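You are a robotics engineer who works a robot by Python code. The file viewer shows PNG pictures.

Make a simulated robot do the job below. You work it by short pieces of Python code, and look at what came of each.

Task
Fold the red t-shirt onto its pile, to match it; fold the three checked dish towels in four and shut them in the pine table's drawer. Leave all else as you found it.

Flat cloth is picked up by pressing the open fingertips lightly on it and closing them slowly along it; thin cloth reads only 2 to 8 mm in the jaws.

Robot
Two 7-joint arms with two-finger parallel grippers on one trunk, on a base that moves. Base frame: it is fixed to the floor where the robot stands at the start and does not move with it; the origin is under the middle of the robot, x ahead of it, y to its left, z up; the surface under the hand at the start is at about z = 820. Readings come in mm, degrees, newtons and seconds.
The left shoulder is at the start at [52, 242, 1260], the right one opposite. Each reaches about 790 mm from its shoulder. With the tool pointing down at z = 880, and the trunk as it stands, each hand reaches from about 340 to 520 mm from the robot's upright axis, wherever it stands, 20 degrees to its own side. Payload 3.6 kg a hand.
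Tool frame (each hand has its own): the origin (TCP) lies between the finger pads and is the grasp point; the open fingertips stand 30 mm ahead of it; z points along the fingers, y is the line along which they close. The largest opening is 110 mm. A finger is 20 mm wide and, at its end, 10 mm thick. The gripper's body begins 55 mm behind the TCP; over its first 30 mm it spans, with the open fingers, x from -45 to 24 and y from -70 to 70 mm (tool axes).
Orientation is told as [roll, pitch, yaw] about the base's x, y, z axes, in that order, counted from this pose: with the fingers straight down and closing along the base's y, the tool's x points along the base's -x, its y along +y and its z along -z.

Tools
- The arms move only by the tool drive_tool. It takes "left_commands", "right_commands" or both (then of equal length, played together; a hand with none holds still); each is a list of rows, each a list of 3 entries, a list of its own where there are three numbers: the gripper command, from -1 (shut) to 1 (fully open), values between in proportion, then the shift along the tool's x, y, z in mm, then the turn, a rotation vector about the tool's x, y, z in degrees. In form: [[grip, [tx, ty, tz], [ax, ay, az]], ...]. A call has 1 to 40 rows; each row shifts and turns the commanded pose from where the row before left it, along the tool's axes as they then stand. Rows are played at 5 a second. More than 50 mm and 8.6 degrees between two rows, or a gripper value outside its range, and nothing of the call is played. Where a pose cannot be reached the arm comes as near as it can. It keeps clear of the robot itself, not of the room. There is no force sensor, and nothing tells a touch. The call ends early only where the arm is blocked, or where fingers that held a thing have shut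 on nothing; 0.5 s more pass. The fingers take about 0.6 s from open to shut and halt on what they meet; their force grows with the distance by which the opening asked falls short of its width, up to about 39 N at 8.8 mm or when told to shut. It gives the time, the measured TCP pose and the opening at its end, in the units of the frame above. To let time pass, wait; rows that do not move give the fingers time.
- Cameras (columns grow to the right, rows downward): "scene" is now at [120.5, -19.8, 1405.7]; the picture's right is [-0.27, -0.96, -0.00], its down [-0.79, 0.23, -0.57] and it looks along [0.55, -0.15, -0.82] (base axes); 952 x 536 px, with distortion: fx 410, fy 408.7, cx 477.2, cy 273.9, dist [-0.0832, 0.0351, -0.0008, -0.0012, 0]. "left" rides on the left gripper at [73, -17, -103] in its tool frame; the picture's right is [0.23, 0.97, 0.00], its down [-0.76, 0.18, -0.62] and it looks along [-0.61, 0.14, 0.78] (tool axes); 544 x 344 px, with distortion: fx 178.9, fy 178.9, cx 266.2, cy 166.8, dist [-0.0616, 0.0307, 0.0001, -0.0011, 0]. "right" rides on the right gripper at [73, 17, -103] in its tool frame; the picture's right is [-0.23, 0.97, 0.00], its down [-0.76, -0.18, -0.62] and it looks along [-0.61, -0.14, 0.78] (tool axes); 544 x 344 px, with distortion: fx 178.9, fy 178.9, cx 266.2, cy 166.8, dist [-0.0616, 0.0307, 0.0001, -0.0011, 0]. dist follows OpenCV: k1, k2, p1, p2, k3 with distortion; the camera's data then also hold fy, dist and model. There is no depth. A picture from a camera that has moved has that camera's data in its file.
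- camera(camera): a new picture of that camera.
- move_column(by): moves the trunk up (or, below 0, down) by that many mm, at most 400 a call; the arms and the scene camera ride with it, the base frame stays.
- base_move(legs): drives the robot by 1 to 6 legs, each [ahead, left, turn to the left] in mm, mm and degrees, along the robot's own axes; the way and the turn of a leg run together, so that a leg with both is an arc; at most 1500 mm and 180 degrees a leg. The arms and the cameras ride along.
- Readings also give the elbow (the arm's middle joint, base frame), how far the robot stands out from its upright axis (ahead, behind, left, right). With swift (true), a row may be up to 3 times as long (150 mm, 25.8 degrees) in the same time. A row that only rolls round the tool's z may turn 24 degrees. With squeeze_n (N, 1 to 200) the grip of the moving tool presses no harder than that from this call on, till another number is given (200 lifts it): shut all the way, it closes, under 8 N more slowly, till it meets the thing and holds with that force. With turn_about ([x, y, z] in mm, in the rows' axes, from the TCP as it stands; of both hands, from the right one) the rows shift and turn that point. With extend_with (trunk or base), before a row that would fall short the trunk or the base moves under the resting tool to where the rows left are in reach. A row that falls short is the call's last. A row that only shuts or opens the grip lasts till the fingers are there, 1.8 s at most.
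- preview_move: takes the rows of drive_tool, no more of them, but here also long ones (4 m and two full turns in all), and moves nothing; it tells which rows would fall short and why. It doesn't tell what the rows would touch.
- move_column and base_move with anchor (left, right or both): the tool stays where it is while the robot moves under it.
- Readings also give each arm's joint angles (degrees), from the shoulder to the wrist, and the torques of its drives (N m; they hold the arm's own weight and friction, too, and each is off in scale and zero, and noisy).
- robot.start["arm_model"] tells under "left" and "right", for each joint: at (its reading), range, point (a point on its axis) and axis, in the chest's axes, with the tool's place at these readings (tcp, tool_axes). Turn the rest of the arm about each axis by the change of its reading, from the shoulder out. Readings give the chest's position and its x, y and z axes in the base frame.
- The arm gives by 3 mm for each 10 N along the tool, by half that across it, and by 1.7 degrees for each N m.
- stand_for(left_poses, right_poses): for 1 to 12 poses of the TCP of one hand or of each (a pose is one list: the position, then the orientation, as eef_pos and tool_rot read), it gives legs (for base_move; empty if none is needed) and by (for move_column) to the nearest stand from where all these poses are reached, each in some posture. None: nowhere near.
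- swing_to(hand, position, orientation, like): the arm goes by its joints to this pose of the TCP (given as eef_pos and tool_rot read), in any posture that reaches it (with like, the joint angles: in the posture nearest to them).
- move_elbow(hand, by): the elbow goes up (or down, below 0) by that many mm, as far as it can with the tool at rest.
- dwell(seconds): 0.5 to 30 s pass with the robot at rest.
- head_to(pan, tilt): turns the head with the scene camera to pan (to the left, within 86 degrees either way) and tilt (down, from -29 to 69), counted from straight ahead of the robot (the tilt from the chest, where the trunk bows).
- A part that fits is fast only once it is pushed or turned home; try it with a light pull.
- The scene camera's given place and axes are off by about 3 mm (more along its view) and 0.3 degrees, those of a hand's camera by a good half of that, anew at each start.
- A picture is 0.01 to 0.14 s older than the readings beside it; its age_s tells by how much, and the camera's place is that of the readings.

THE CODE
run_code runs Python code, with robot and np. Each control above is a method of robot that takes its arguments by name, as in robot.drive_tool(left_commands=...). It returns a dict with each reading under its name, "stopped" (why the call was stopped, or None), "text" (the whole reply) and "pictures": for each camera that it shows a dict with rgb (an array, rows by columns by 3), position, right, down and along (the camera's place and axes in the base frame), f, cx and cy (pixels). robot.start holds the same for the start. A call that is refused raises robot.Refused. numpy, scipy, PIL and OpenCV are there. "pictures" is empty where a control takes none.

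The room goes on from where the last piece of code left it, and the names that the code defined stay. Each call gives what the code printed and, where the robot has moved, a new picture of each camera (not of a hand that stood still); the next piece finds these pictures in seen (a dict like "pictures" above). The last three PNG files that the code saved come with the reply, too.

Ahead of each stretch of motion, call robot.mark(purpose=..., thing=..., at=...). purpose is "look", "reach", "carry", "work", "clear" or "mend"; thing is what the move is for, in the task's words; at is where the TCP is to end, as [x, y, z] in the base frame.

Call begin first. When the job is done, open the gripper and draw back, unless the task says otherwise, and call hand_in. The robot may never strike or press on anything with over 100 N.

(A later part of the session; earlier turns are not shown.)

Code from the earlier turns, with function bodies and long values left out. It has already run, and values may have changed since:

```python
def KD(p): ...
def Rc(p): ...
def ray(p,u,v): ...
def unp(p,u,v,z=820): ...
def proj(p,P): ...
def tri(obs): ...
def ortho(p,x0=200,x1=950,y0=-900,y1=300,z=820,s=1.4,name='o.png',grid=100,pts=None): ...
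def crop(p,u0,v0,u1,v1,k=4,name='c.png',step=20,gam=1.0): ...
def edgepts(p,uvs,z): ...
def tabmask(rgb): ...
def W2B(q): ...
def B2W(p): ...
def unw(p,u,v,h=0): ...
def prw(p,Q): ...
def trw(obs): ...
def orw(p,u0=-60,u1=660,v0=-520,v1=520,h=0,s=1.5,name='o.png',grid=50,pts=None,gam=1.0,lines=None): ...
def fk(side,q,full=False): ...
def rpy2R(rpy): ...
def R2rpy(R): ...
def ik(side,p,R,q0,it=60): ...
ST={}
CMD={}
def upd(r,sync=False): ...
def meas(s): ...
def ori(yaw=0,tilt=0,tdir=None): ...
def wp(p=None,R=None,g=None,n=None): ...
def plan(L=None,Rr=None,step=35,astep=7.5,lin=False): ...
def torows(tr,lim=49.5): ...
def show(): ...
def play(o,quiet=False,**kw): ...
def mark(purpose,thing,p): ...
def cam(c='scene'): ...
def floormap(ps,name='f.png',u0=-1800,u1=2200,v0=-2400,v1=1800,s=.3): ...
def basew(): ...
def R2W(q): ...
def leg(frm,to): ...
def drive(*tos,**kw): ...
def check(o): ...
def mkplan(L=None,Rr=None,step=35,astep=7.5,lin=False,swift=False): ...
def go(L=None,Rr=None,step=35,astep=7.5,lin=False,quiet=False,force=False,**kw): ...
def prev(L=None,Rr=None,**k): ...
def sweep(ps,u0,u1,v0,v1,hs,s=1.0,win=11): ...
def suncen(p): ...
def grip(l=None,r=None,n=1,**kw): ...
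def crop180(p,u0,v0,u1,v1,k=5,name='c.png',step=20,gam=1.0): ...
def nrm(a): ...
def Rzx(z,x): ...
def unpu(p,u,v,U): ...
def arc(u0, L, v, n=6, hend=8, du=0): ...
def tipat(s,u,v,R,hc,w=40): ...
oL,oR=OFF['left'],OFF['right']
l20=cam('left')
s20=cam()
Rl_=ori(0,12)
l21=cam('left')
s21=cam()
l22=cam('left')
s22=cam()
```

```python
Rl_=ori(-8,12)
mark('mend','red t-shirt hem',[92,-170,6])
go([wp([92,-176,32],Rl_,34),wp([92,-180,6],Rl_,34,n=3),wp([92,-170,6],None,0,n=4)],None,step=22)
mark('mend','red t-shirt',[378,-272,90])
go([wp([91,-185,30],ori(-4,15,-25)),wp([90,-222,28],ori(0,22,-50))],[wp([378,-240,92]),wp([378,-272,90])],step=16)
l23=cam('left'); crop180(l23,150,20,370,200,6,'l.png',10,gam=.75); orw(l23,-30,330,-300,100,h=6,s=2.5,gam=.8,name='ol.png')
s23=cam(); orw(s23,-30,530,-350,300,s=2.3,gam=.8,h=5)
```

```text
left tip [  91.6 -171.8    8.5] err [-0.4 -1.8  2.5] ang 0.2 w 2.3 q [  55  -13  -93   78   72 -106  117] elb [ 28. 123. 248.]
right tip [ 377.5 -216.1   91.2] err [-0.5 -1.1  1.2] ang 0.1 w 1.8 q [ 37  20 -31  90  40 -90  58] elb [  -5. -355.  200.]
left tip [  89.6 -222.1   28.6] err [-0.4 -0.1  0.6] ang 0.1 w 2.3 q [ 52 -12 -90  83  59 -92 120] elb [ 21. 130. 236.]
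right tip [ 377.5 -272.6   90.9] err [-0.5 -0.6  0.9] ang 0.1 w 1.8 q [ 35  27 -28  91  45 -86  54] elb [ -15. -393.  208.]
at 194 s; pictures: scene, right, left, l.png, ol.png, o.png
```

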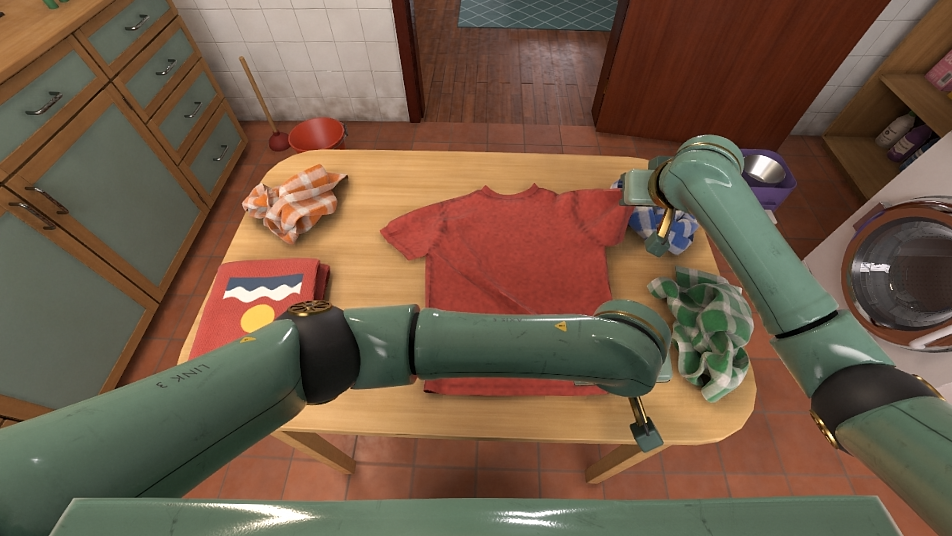

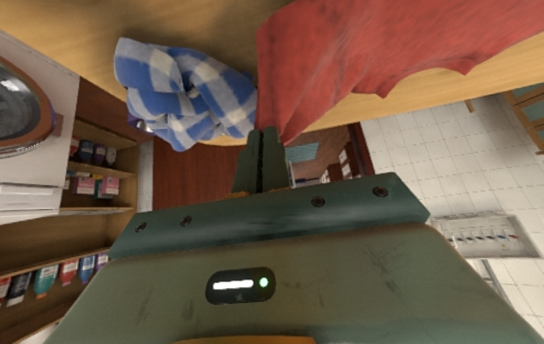

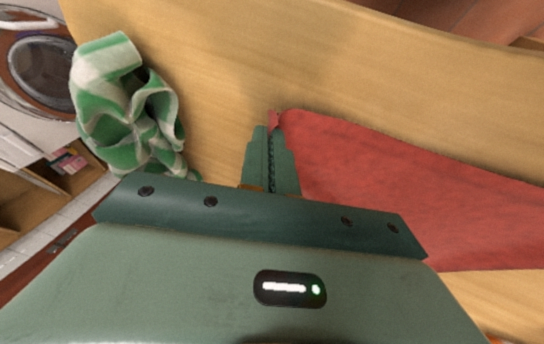

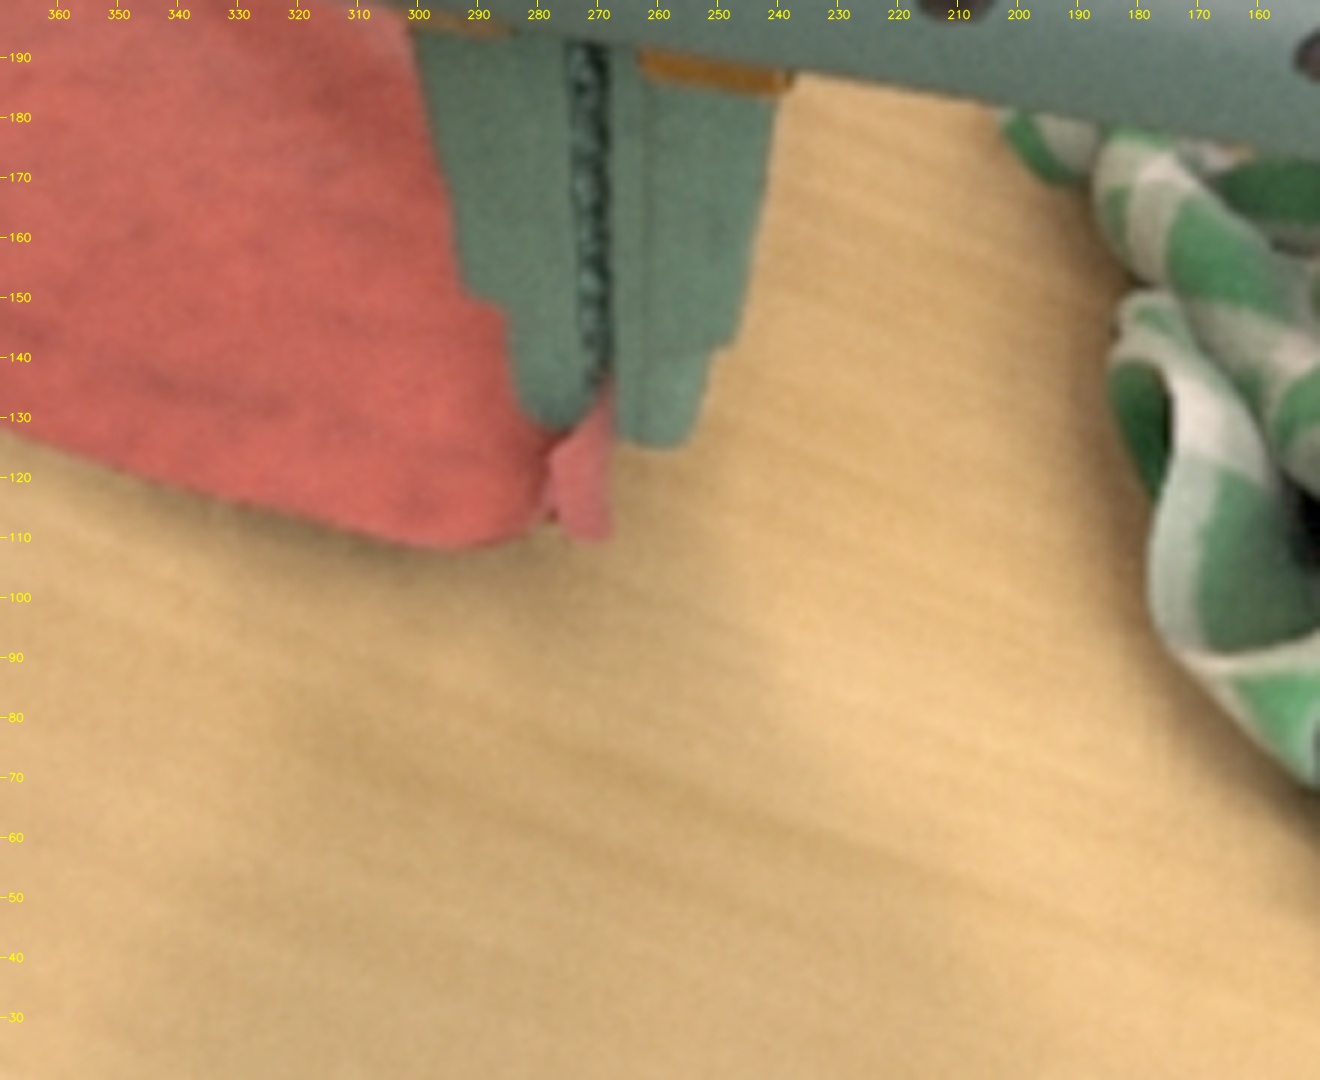

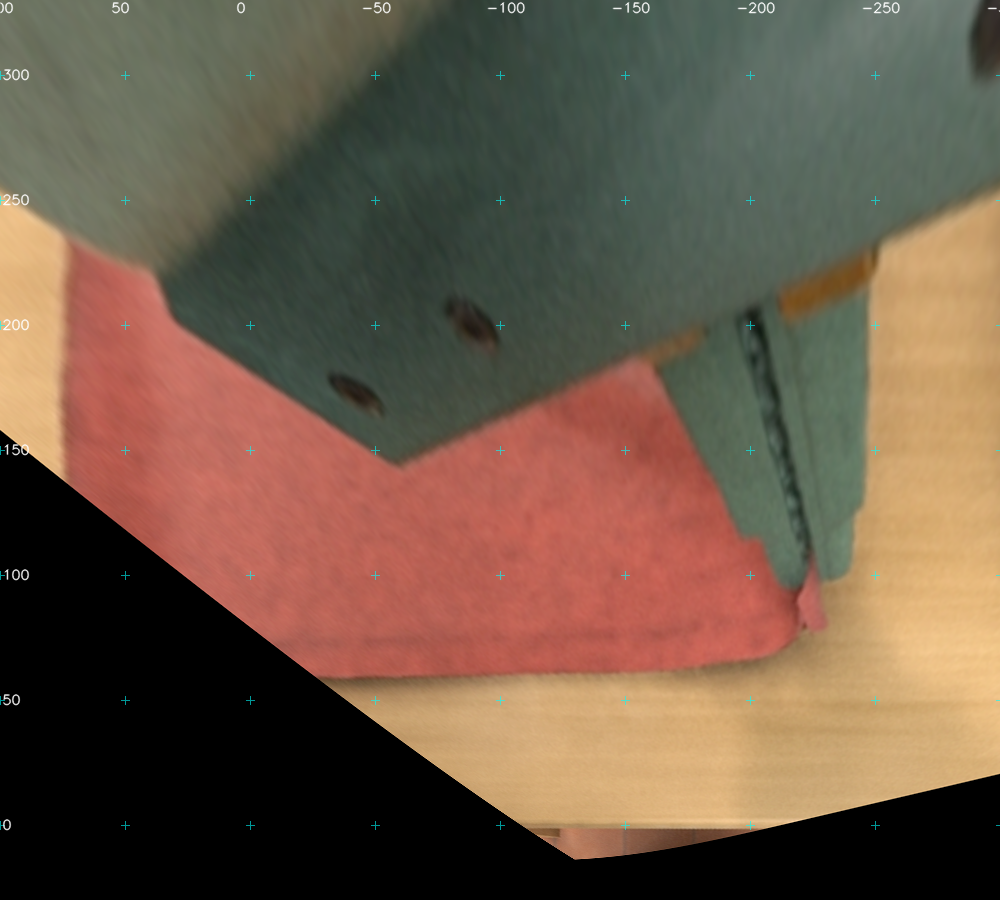

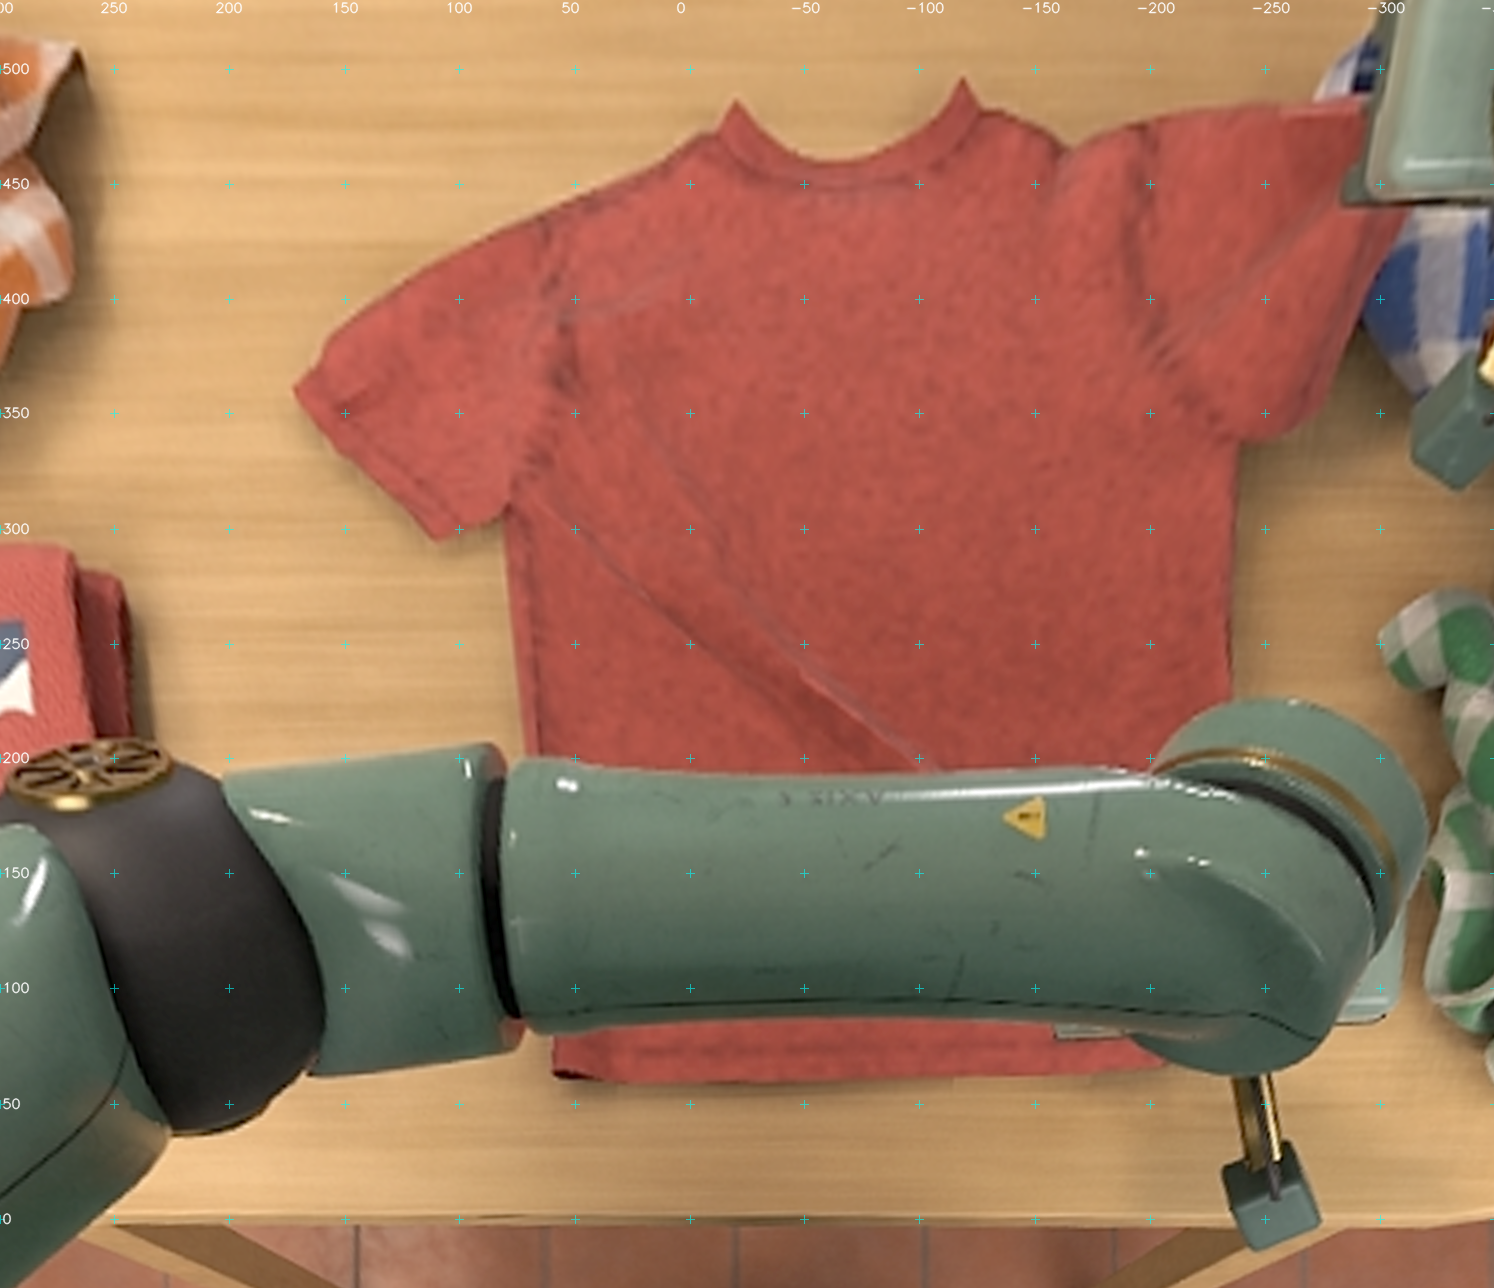

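```python
L2=[wp([89,-205,44],ori(0,24,-50)),wp([88,-182,52],ori(0,26,-50)),wp([88,-158,42],ori(0,28,-50)),wp([88,-139,20],ori(0,30,-50))]
R2=[wp([377,-225,108],ori(0,38)),wp([376,-160,122],ori(0,39)),wp([374,-95,85],ori(2,40)),wp([373,-42,27],ori(4,40))]
if prev(L2,R2,step=20):
    mark('work','red t-shirt',R2[-1]['p'])
    go(L2,R2,step=20)
    l24=cam('left'); orw(l24,-30,330,-300,100,h=10,s=2.5,gam=.8,name='ol.png')
    r24=cam('right'); orw(r24,200,550,-300,100,h=12,s=2.5,gam=.8,name='or.png')
```

```text
15 rows: every row is in reach
left tip [  87.7 -138.7   20.1] err [-0.3  0.3  0.1] ang 0.3 w 2.3 q [ 50   7 -93 104  48 -85 122] elb [ 20. 234. 219.]
right tip [372.9 -43.5  27.7] err [-0.1 -1.5  0.7] ang 0.1 w 1.8 q [ 42   1 -47  69  20 -76  68] elb [  16. -247.  200.]
at 198 s; pictures: scene, right, left, ol.png, or.png
```

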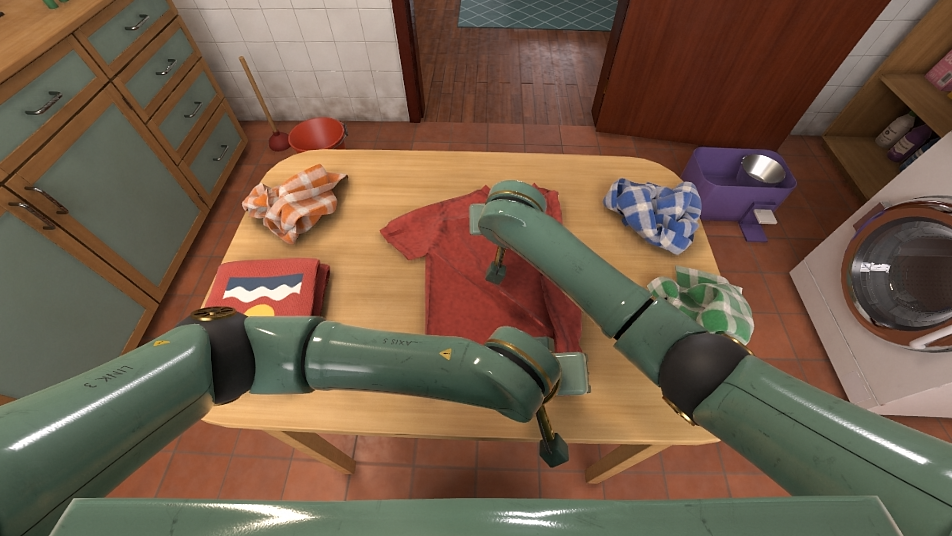

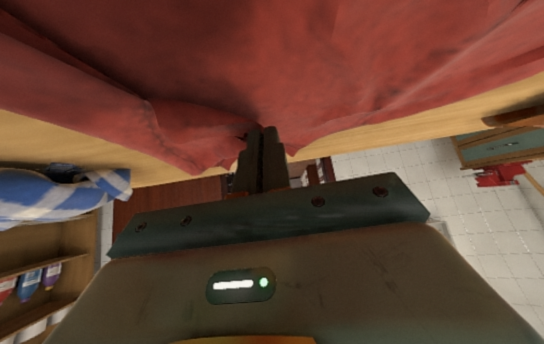

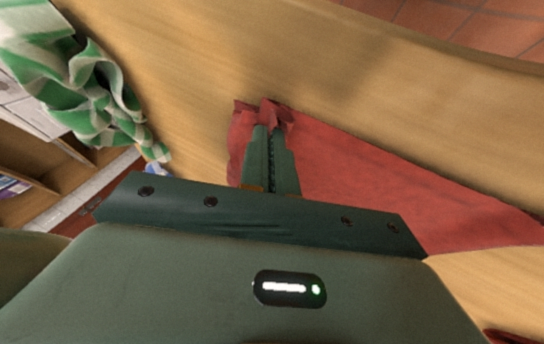

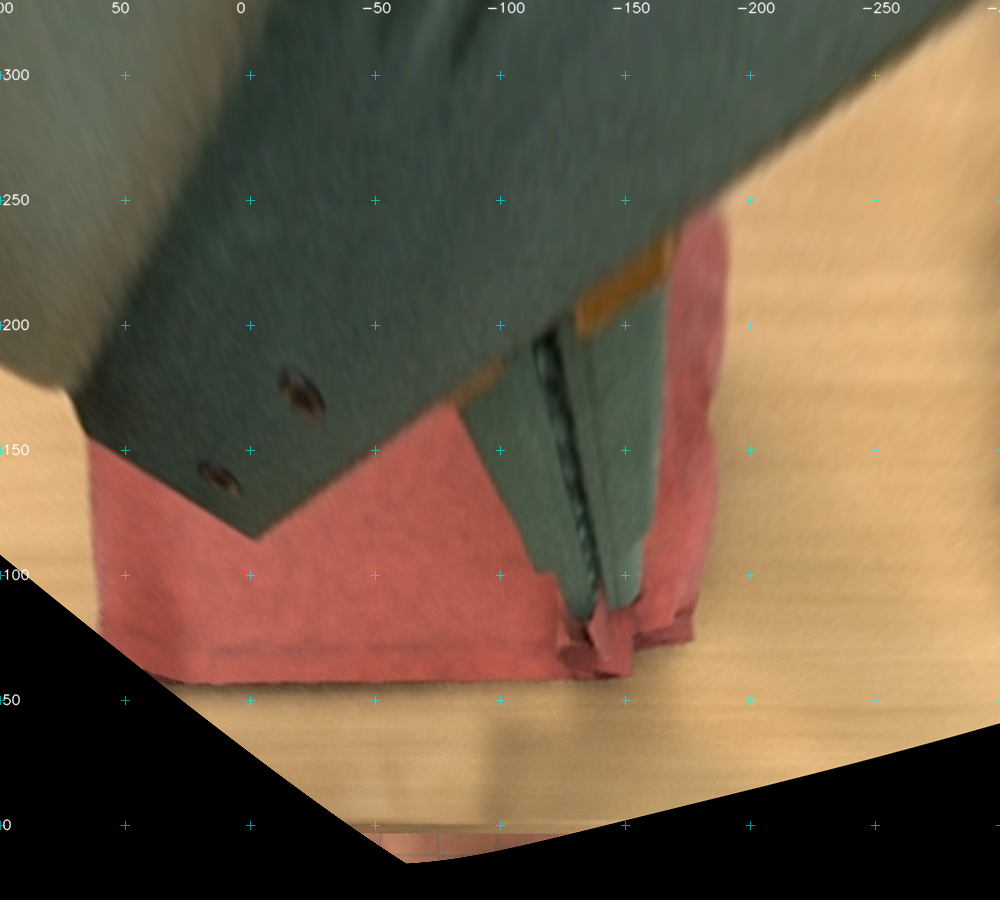

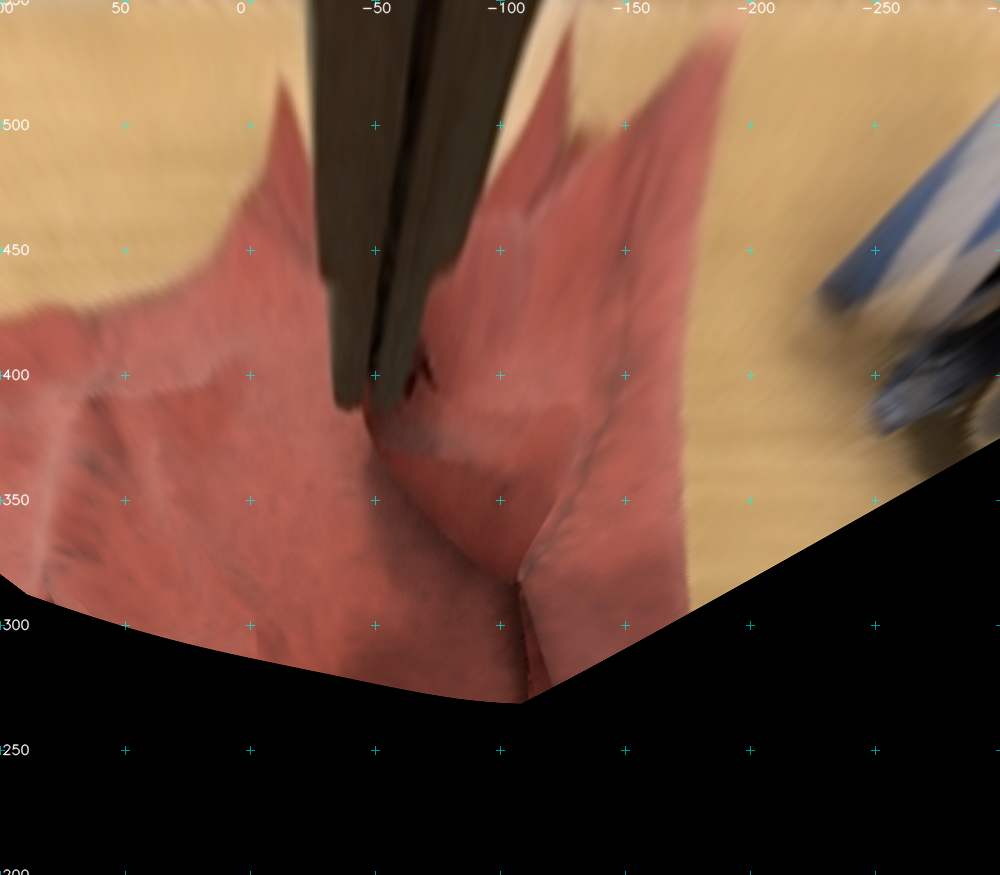

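```python
go([wp([88,-121,19])],[wp([373,-26,26])],step=10,quiet=True)
mark('clear','red t-shirt',[350,215,110])
L3=[wp([88,-104,24],None,20,n=3),wp([90,-85,65],None,30),wp([200,90,130],ori(0,25,-20),40),wp([340,215,110],ori(-25,32),40)]
R3=[wp([373,-8,30],None,20,n=3),wp([362,2,75],None,30),wp([300,-140,135],ori(15,30),40),wp([200,-230,135],ori(15,20),40)]
go(L3,R3)
s25=cam(); orw(s25,-30,530,-350,300,s=2.3,gam=.8,h=8)
```

```text
left tip [339.3 215.4 110.9] err [-0.7  0.4  0.9] ang 0.3 w 40.3 q [ 66  47 -75  92  77 -63  37] elb [  0. 432. 335.]
right tip [ 198.7 -230.8  135.8] err [-1.3 -0.8  0.8] ang 0.2 w 38.8 q [  23   26  -19  126   87 -144   78] elb [ -66. -393.  179.]
at 203 s; pictures: scene, right, left, o.png
```

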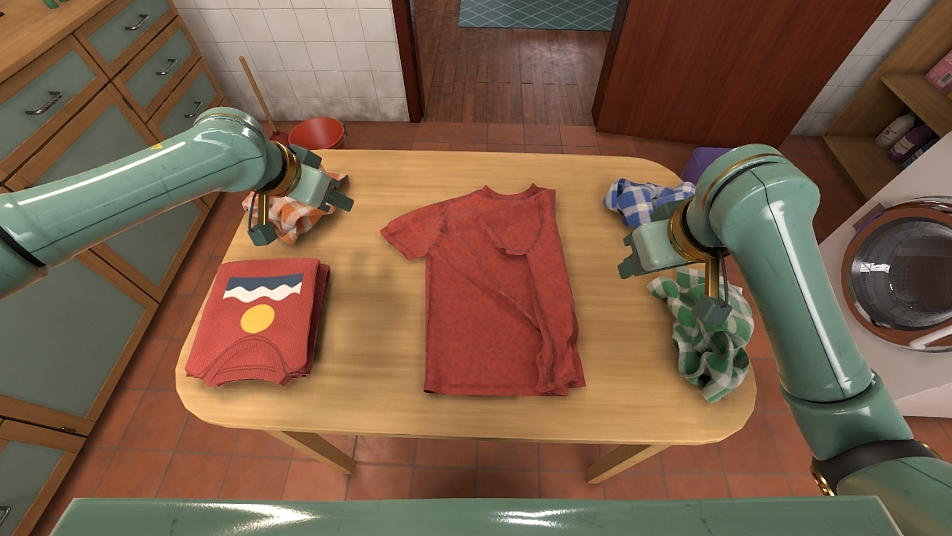

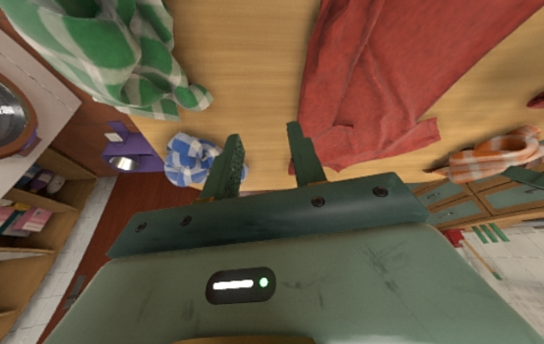

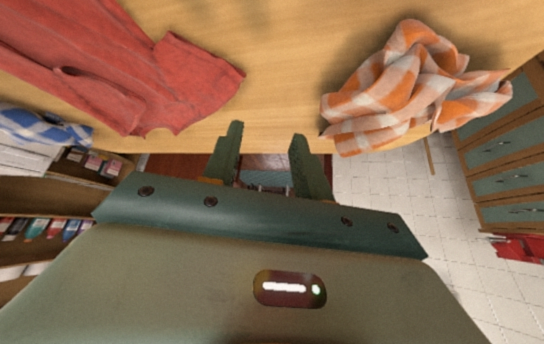

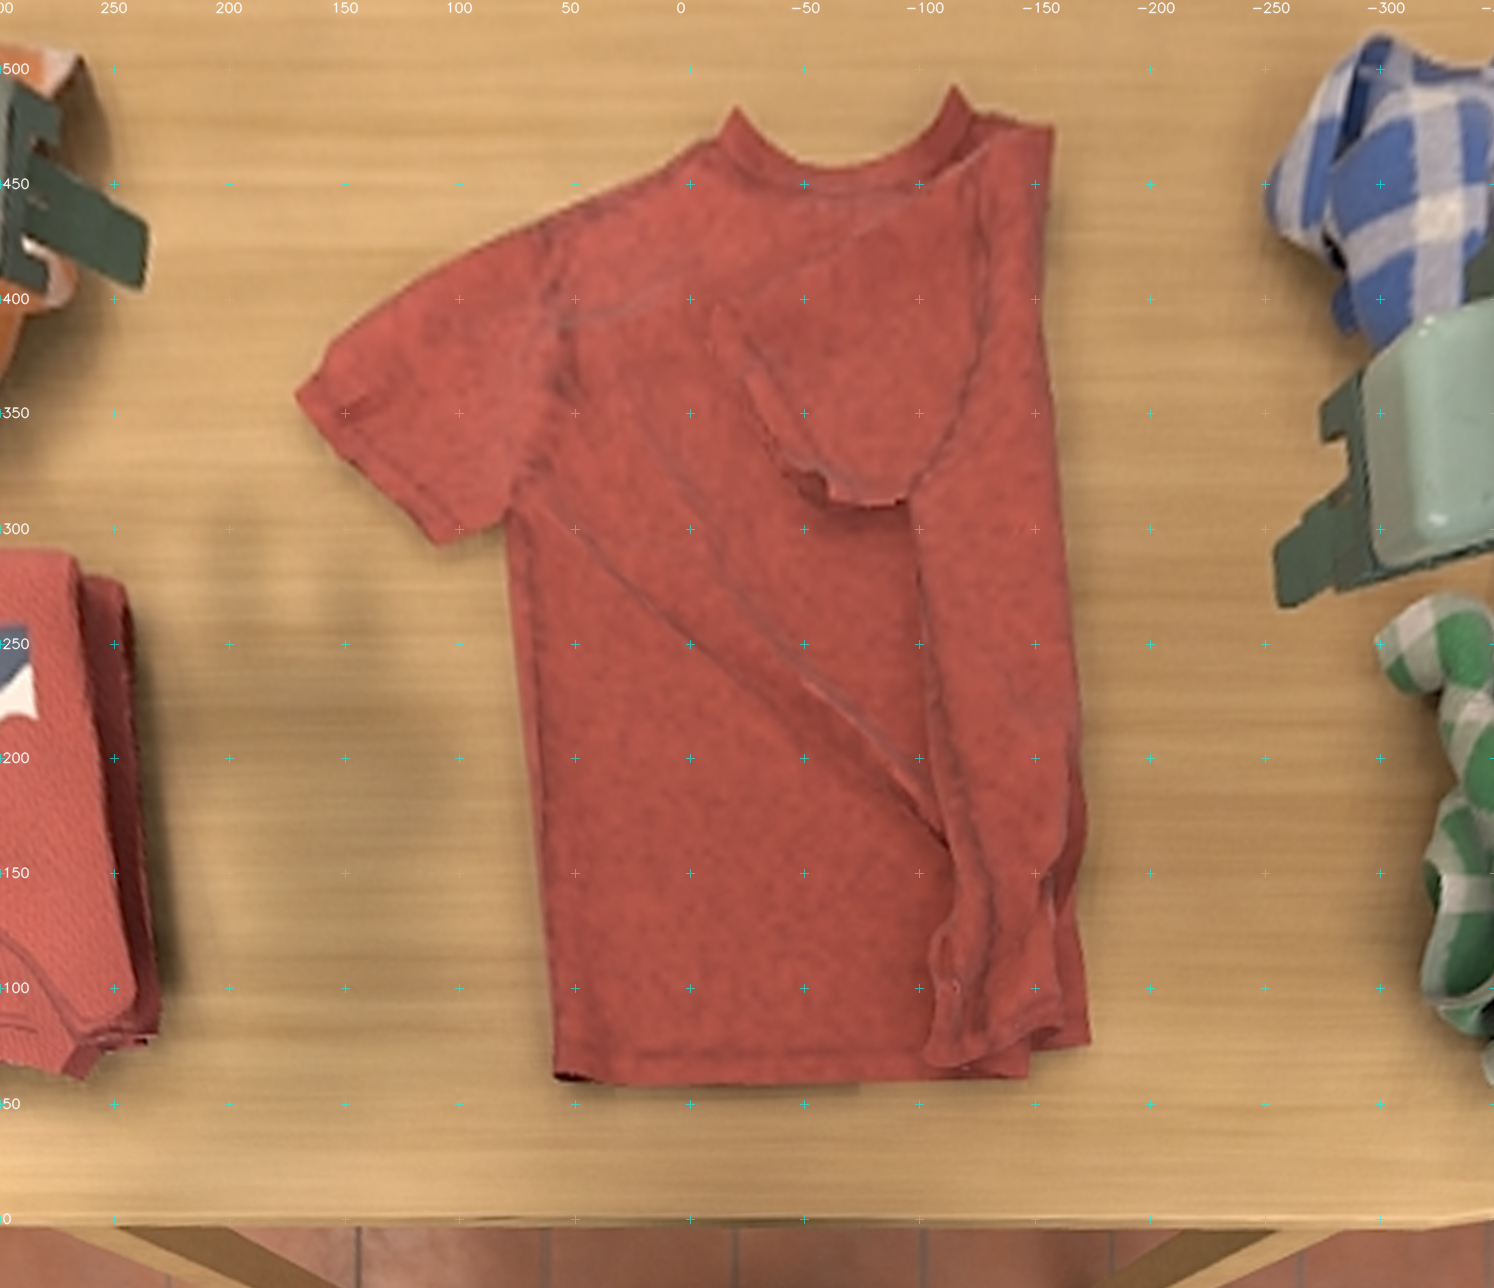

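```python
Rl_=ori(40,25); Rr_=ori(4,12)
Lw=[wp([345,175,80],ori(10,28),38),wp(tipat('left',346,149,Rl_,30),Rl_,38),wp(tipat('left',346,149,Rl_,1.5),Rl_,38,n=3)]
Rw=[wp([130,-40,105],ori(8,15),36),wp(tipat('right',84,50,Rr_,30),Rr_,36),wp(tipat('right',84,50,Rr_,2.5),Rr_,36,n=3)]
L2=[wp(oL+[368,148,25],ori(30,28)),wp(oL+[374,100,85],ori(15,32)),wp(oL+[372,12,125],ori(-5,38)),wp(oL+[368,-60,90],ori(-25,42)),wp(oL+[365,-116,36],ori(-38,44))]
R2=[wp(oR+[84,42,16],ori(4,14,20)),wp(oR+[84,25,38],ori(2,18,35)),wp(oR+[85,0,50],ori(0,24,45)),wp(oR+[86,-22,40],ori(0,28,50)),wp(oR+[87,-40,20],ori(0,30,50))]
if prev(Lw+L2,Rw+R2):
    mark('reach','red t-shirt',Lw[-1]['p'])
    go(Lw,Rw)
    l26=cam('left'); r26=cam('right'); crop180(l26,170,60,370,200,5,'l.png',10,gam=.7); crop180(r26,170,60,370,200,5,'r.png',10,gam=.7)
```

```text
28 rows: every row is in reach
left tip [348.5 144.7   7.5] err [-1.5 -0.3  1.8] ang 0.3 w 37.4 q [ 63  13 -79  60  62 -92 119] elb [ 64. 266. 281.]
right tip [85.4 50.6  7.2] err [-0.1 -0.9  2.6] ang 0.4 w 35.9 q [  40    1  -78   96   66 -124  122] elb [  -0. -237.  189.]
at 206 s; pictures: scene, right, left, l.png, r.png
```

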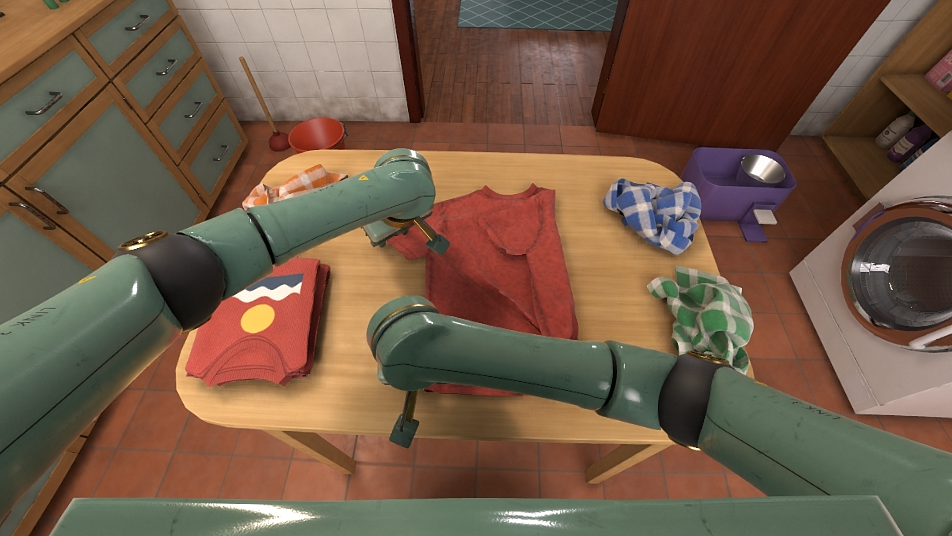

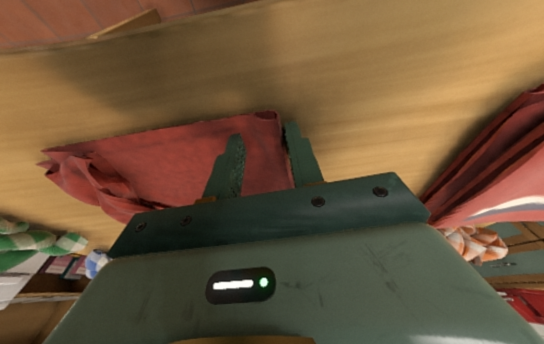

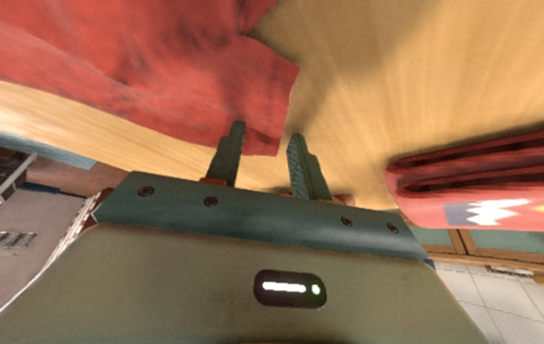

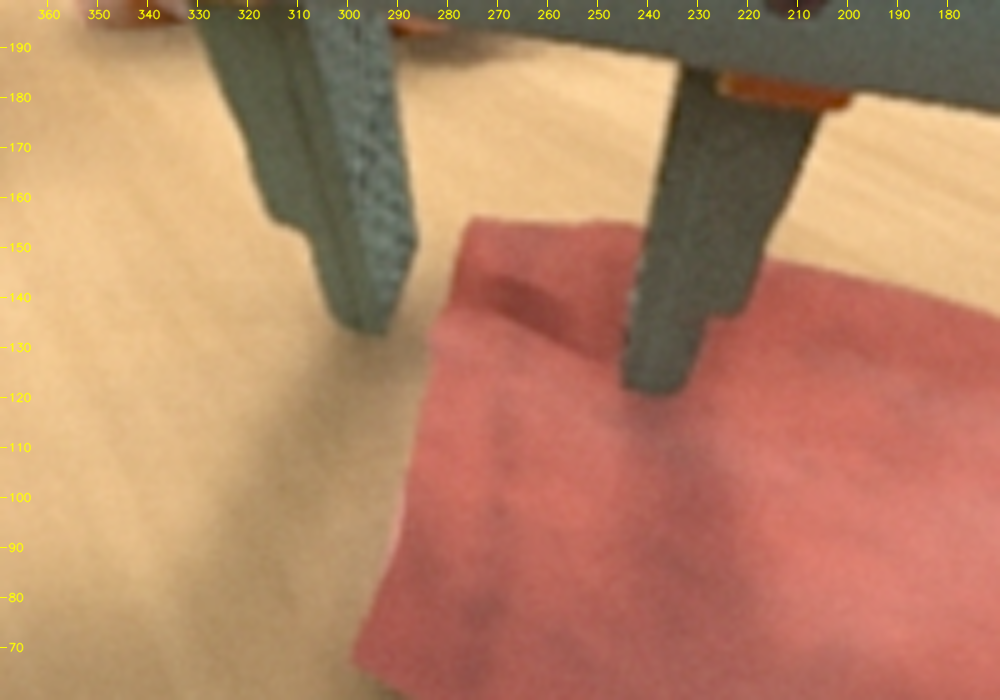

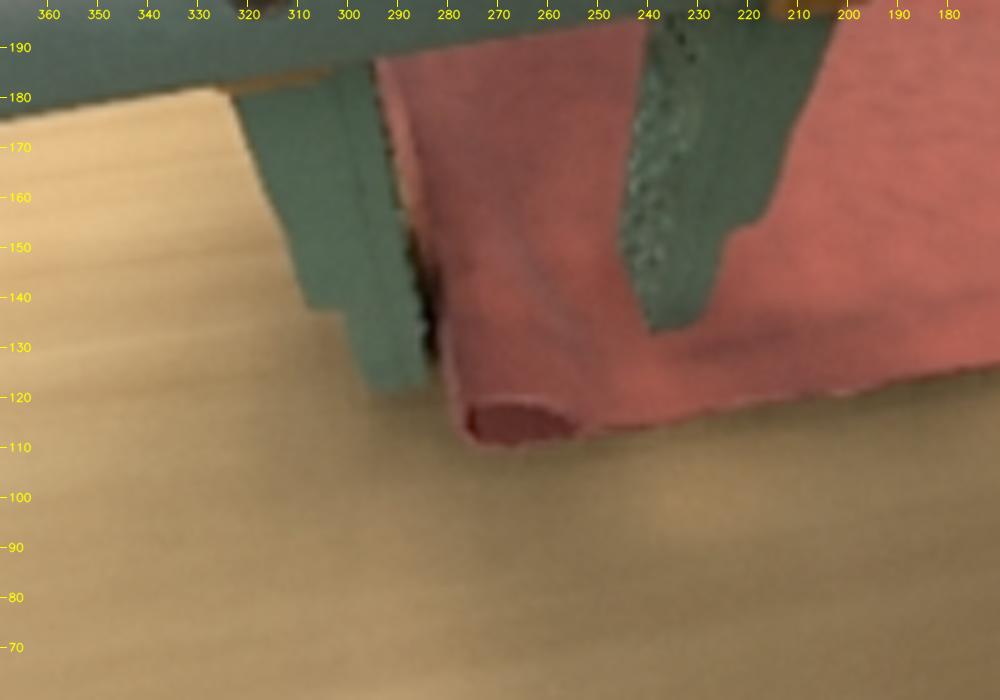

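```python
def pinch(l=None,r=None,n=4):
    # l,r: shift along the tool's y while closing
    w={}
    for s,d in(('left',l),('right',r)):
        if d is None: w[s]=None; continue
        c=CMD[s]; y=c['R'][:,1].copy(); y[2]=0; w[s]=[wp(c['p']+d*nrm(y),None,0,n=n)]
    go(w['left'],w['right'],quiet=True); print('widths',ST['left_width'],ST['right_width'])
pinch(-9,-8)
L2[0]=wp(oL+[372,150,24],ori(30,28)); R2[0]=wp(oR+[84,48,18],ori(4,14,20))
mark('work','red t-shirt',L2[-1]['p'])
go(L2,R2,step=20)
l27=cam('left'); orw(l27,200,550,-300,100,h=14,s=2.5,gam=.8,name='ol.png')
r27=cam('right'); orw(r27,-30,330,-300,100,h=10,s=2.5,gam=.8,name='or.png')
```

```text
widths 3.0 3.3
left tip [ 368.9 -120.3   37. ] err [-0.1 -0.3  1. ] ang 0.1 w 3.0 q [ 67  -2 -92  52  53 -37  43] elb [ 74. 184. 293.]
right tip [ 87.8 -39.4  20.3] err [-0.7 -0.9  0.3] ang 0.2 w 3.2 q [ 31  32 -73 123  44 -86 106] elb [ -50. -405.  193.]
at 212 s; pictures: scene, right, left, ol.png, or.png
```

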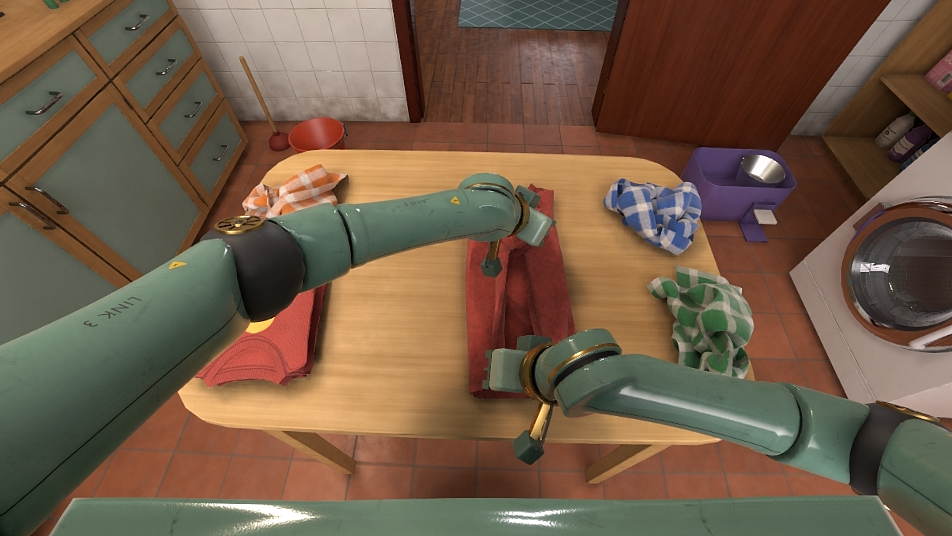

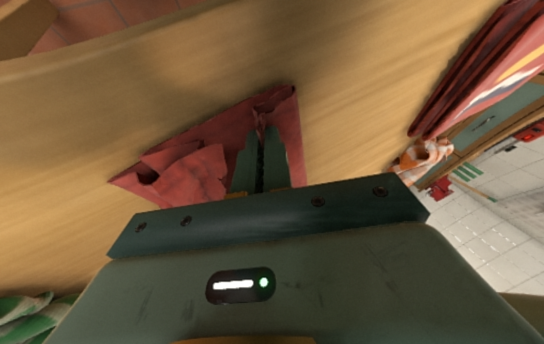

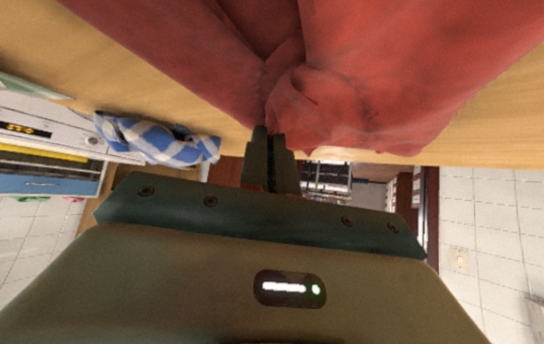

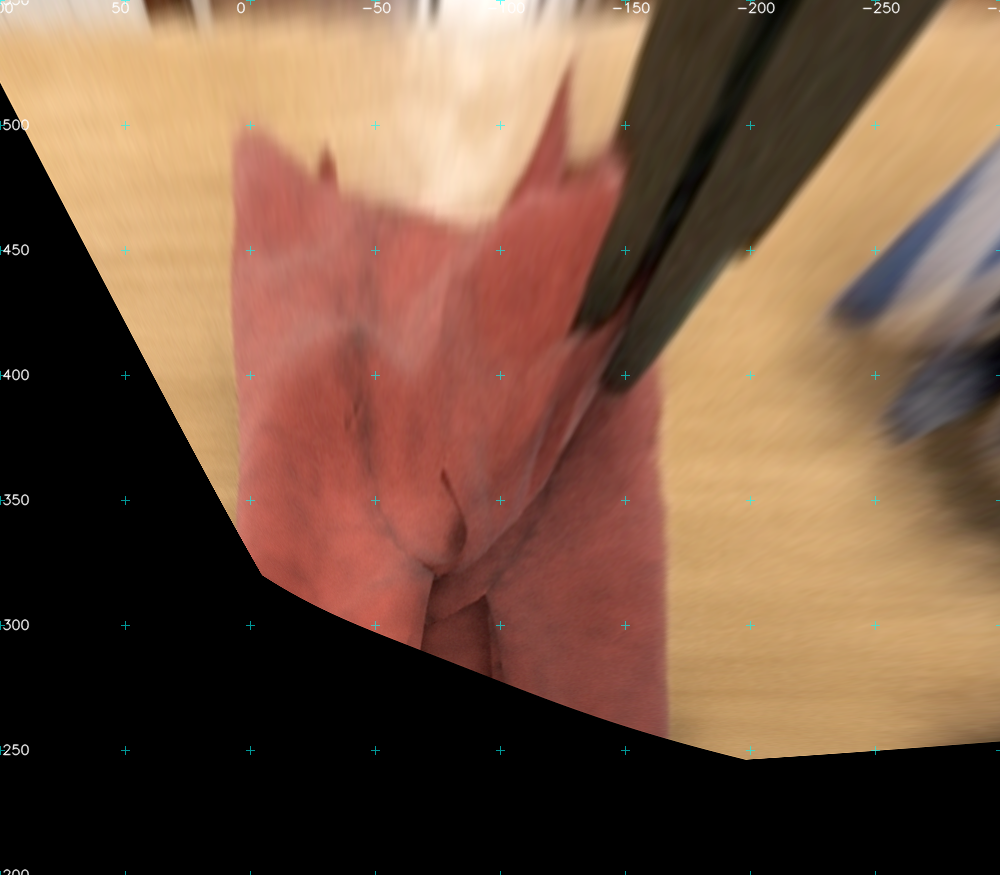

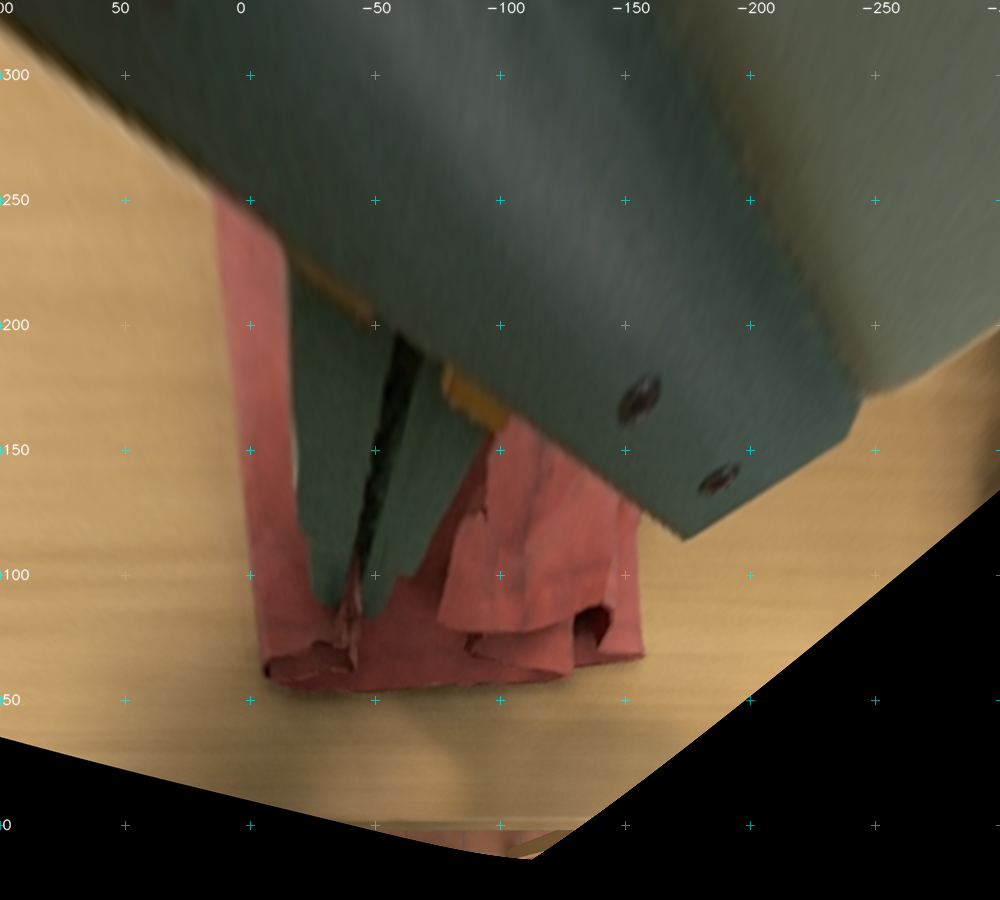

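```python
go([wp(oL+[365,-108,38])],[wp(oR+[87,-20,25])],step=10,quiet=True)
r28=cam('right'); orw(r28,-30,330,-300,100,h=10,s=2.5,gam=.8,name='or.png')
mark('clear','red t-shirt',[330,180,120])
L3=[wp(oL+[358,-120,42],None,20,n=3),wp([345,-120,90],None,30),wp([330,30,135],ori(-30,35),40),wp([330,190,125],ori(-20,32),40)]
R3=[wp(oR+[87,-33,27],None,20,n=3),wp([90,-55,70],None,30),wp([180,-180,135],ori(15,25),40),wp([300,-270,130],ori(20,32),40)]
go(L3,R3)
s29=cam(); orw(s29,-30,530,-300,200,s=2.6,gam=.8,h=10)
```

```text
left tip [329.1 190.1 125.3] err [-0.9  0.1  0.3] ang 0.1 w 41.0 q [ 76  47 -88  98  74 -63  55] elb [ 15. 429. 366.]
right tip [ 298.9 -270.   130.1] err [-1.1 -0.   0.1] ang 0.1 w 40.5 q [ 49  55 -55 109  72 -78  52] elb [ -26. -504.  310.]
at 218 s; pictures: scene, right, left, or.png, o.png
```

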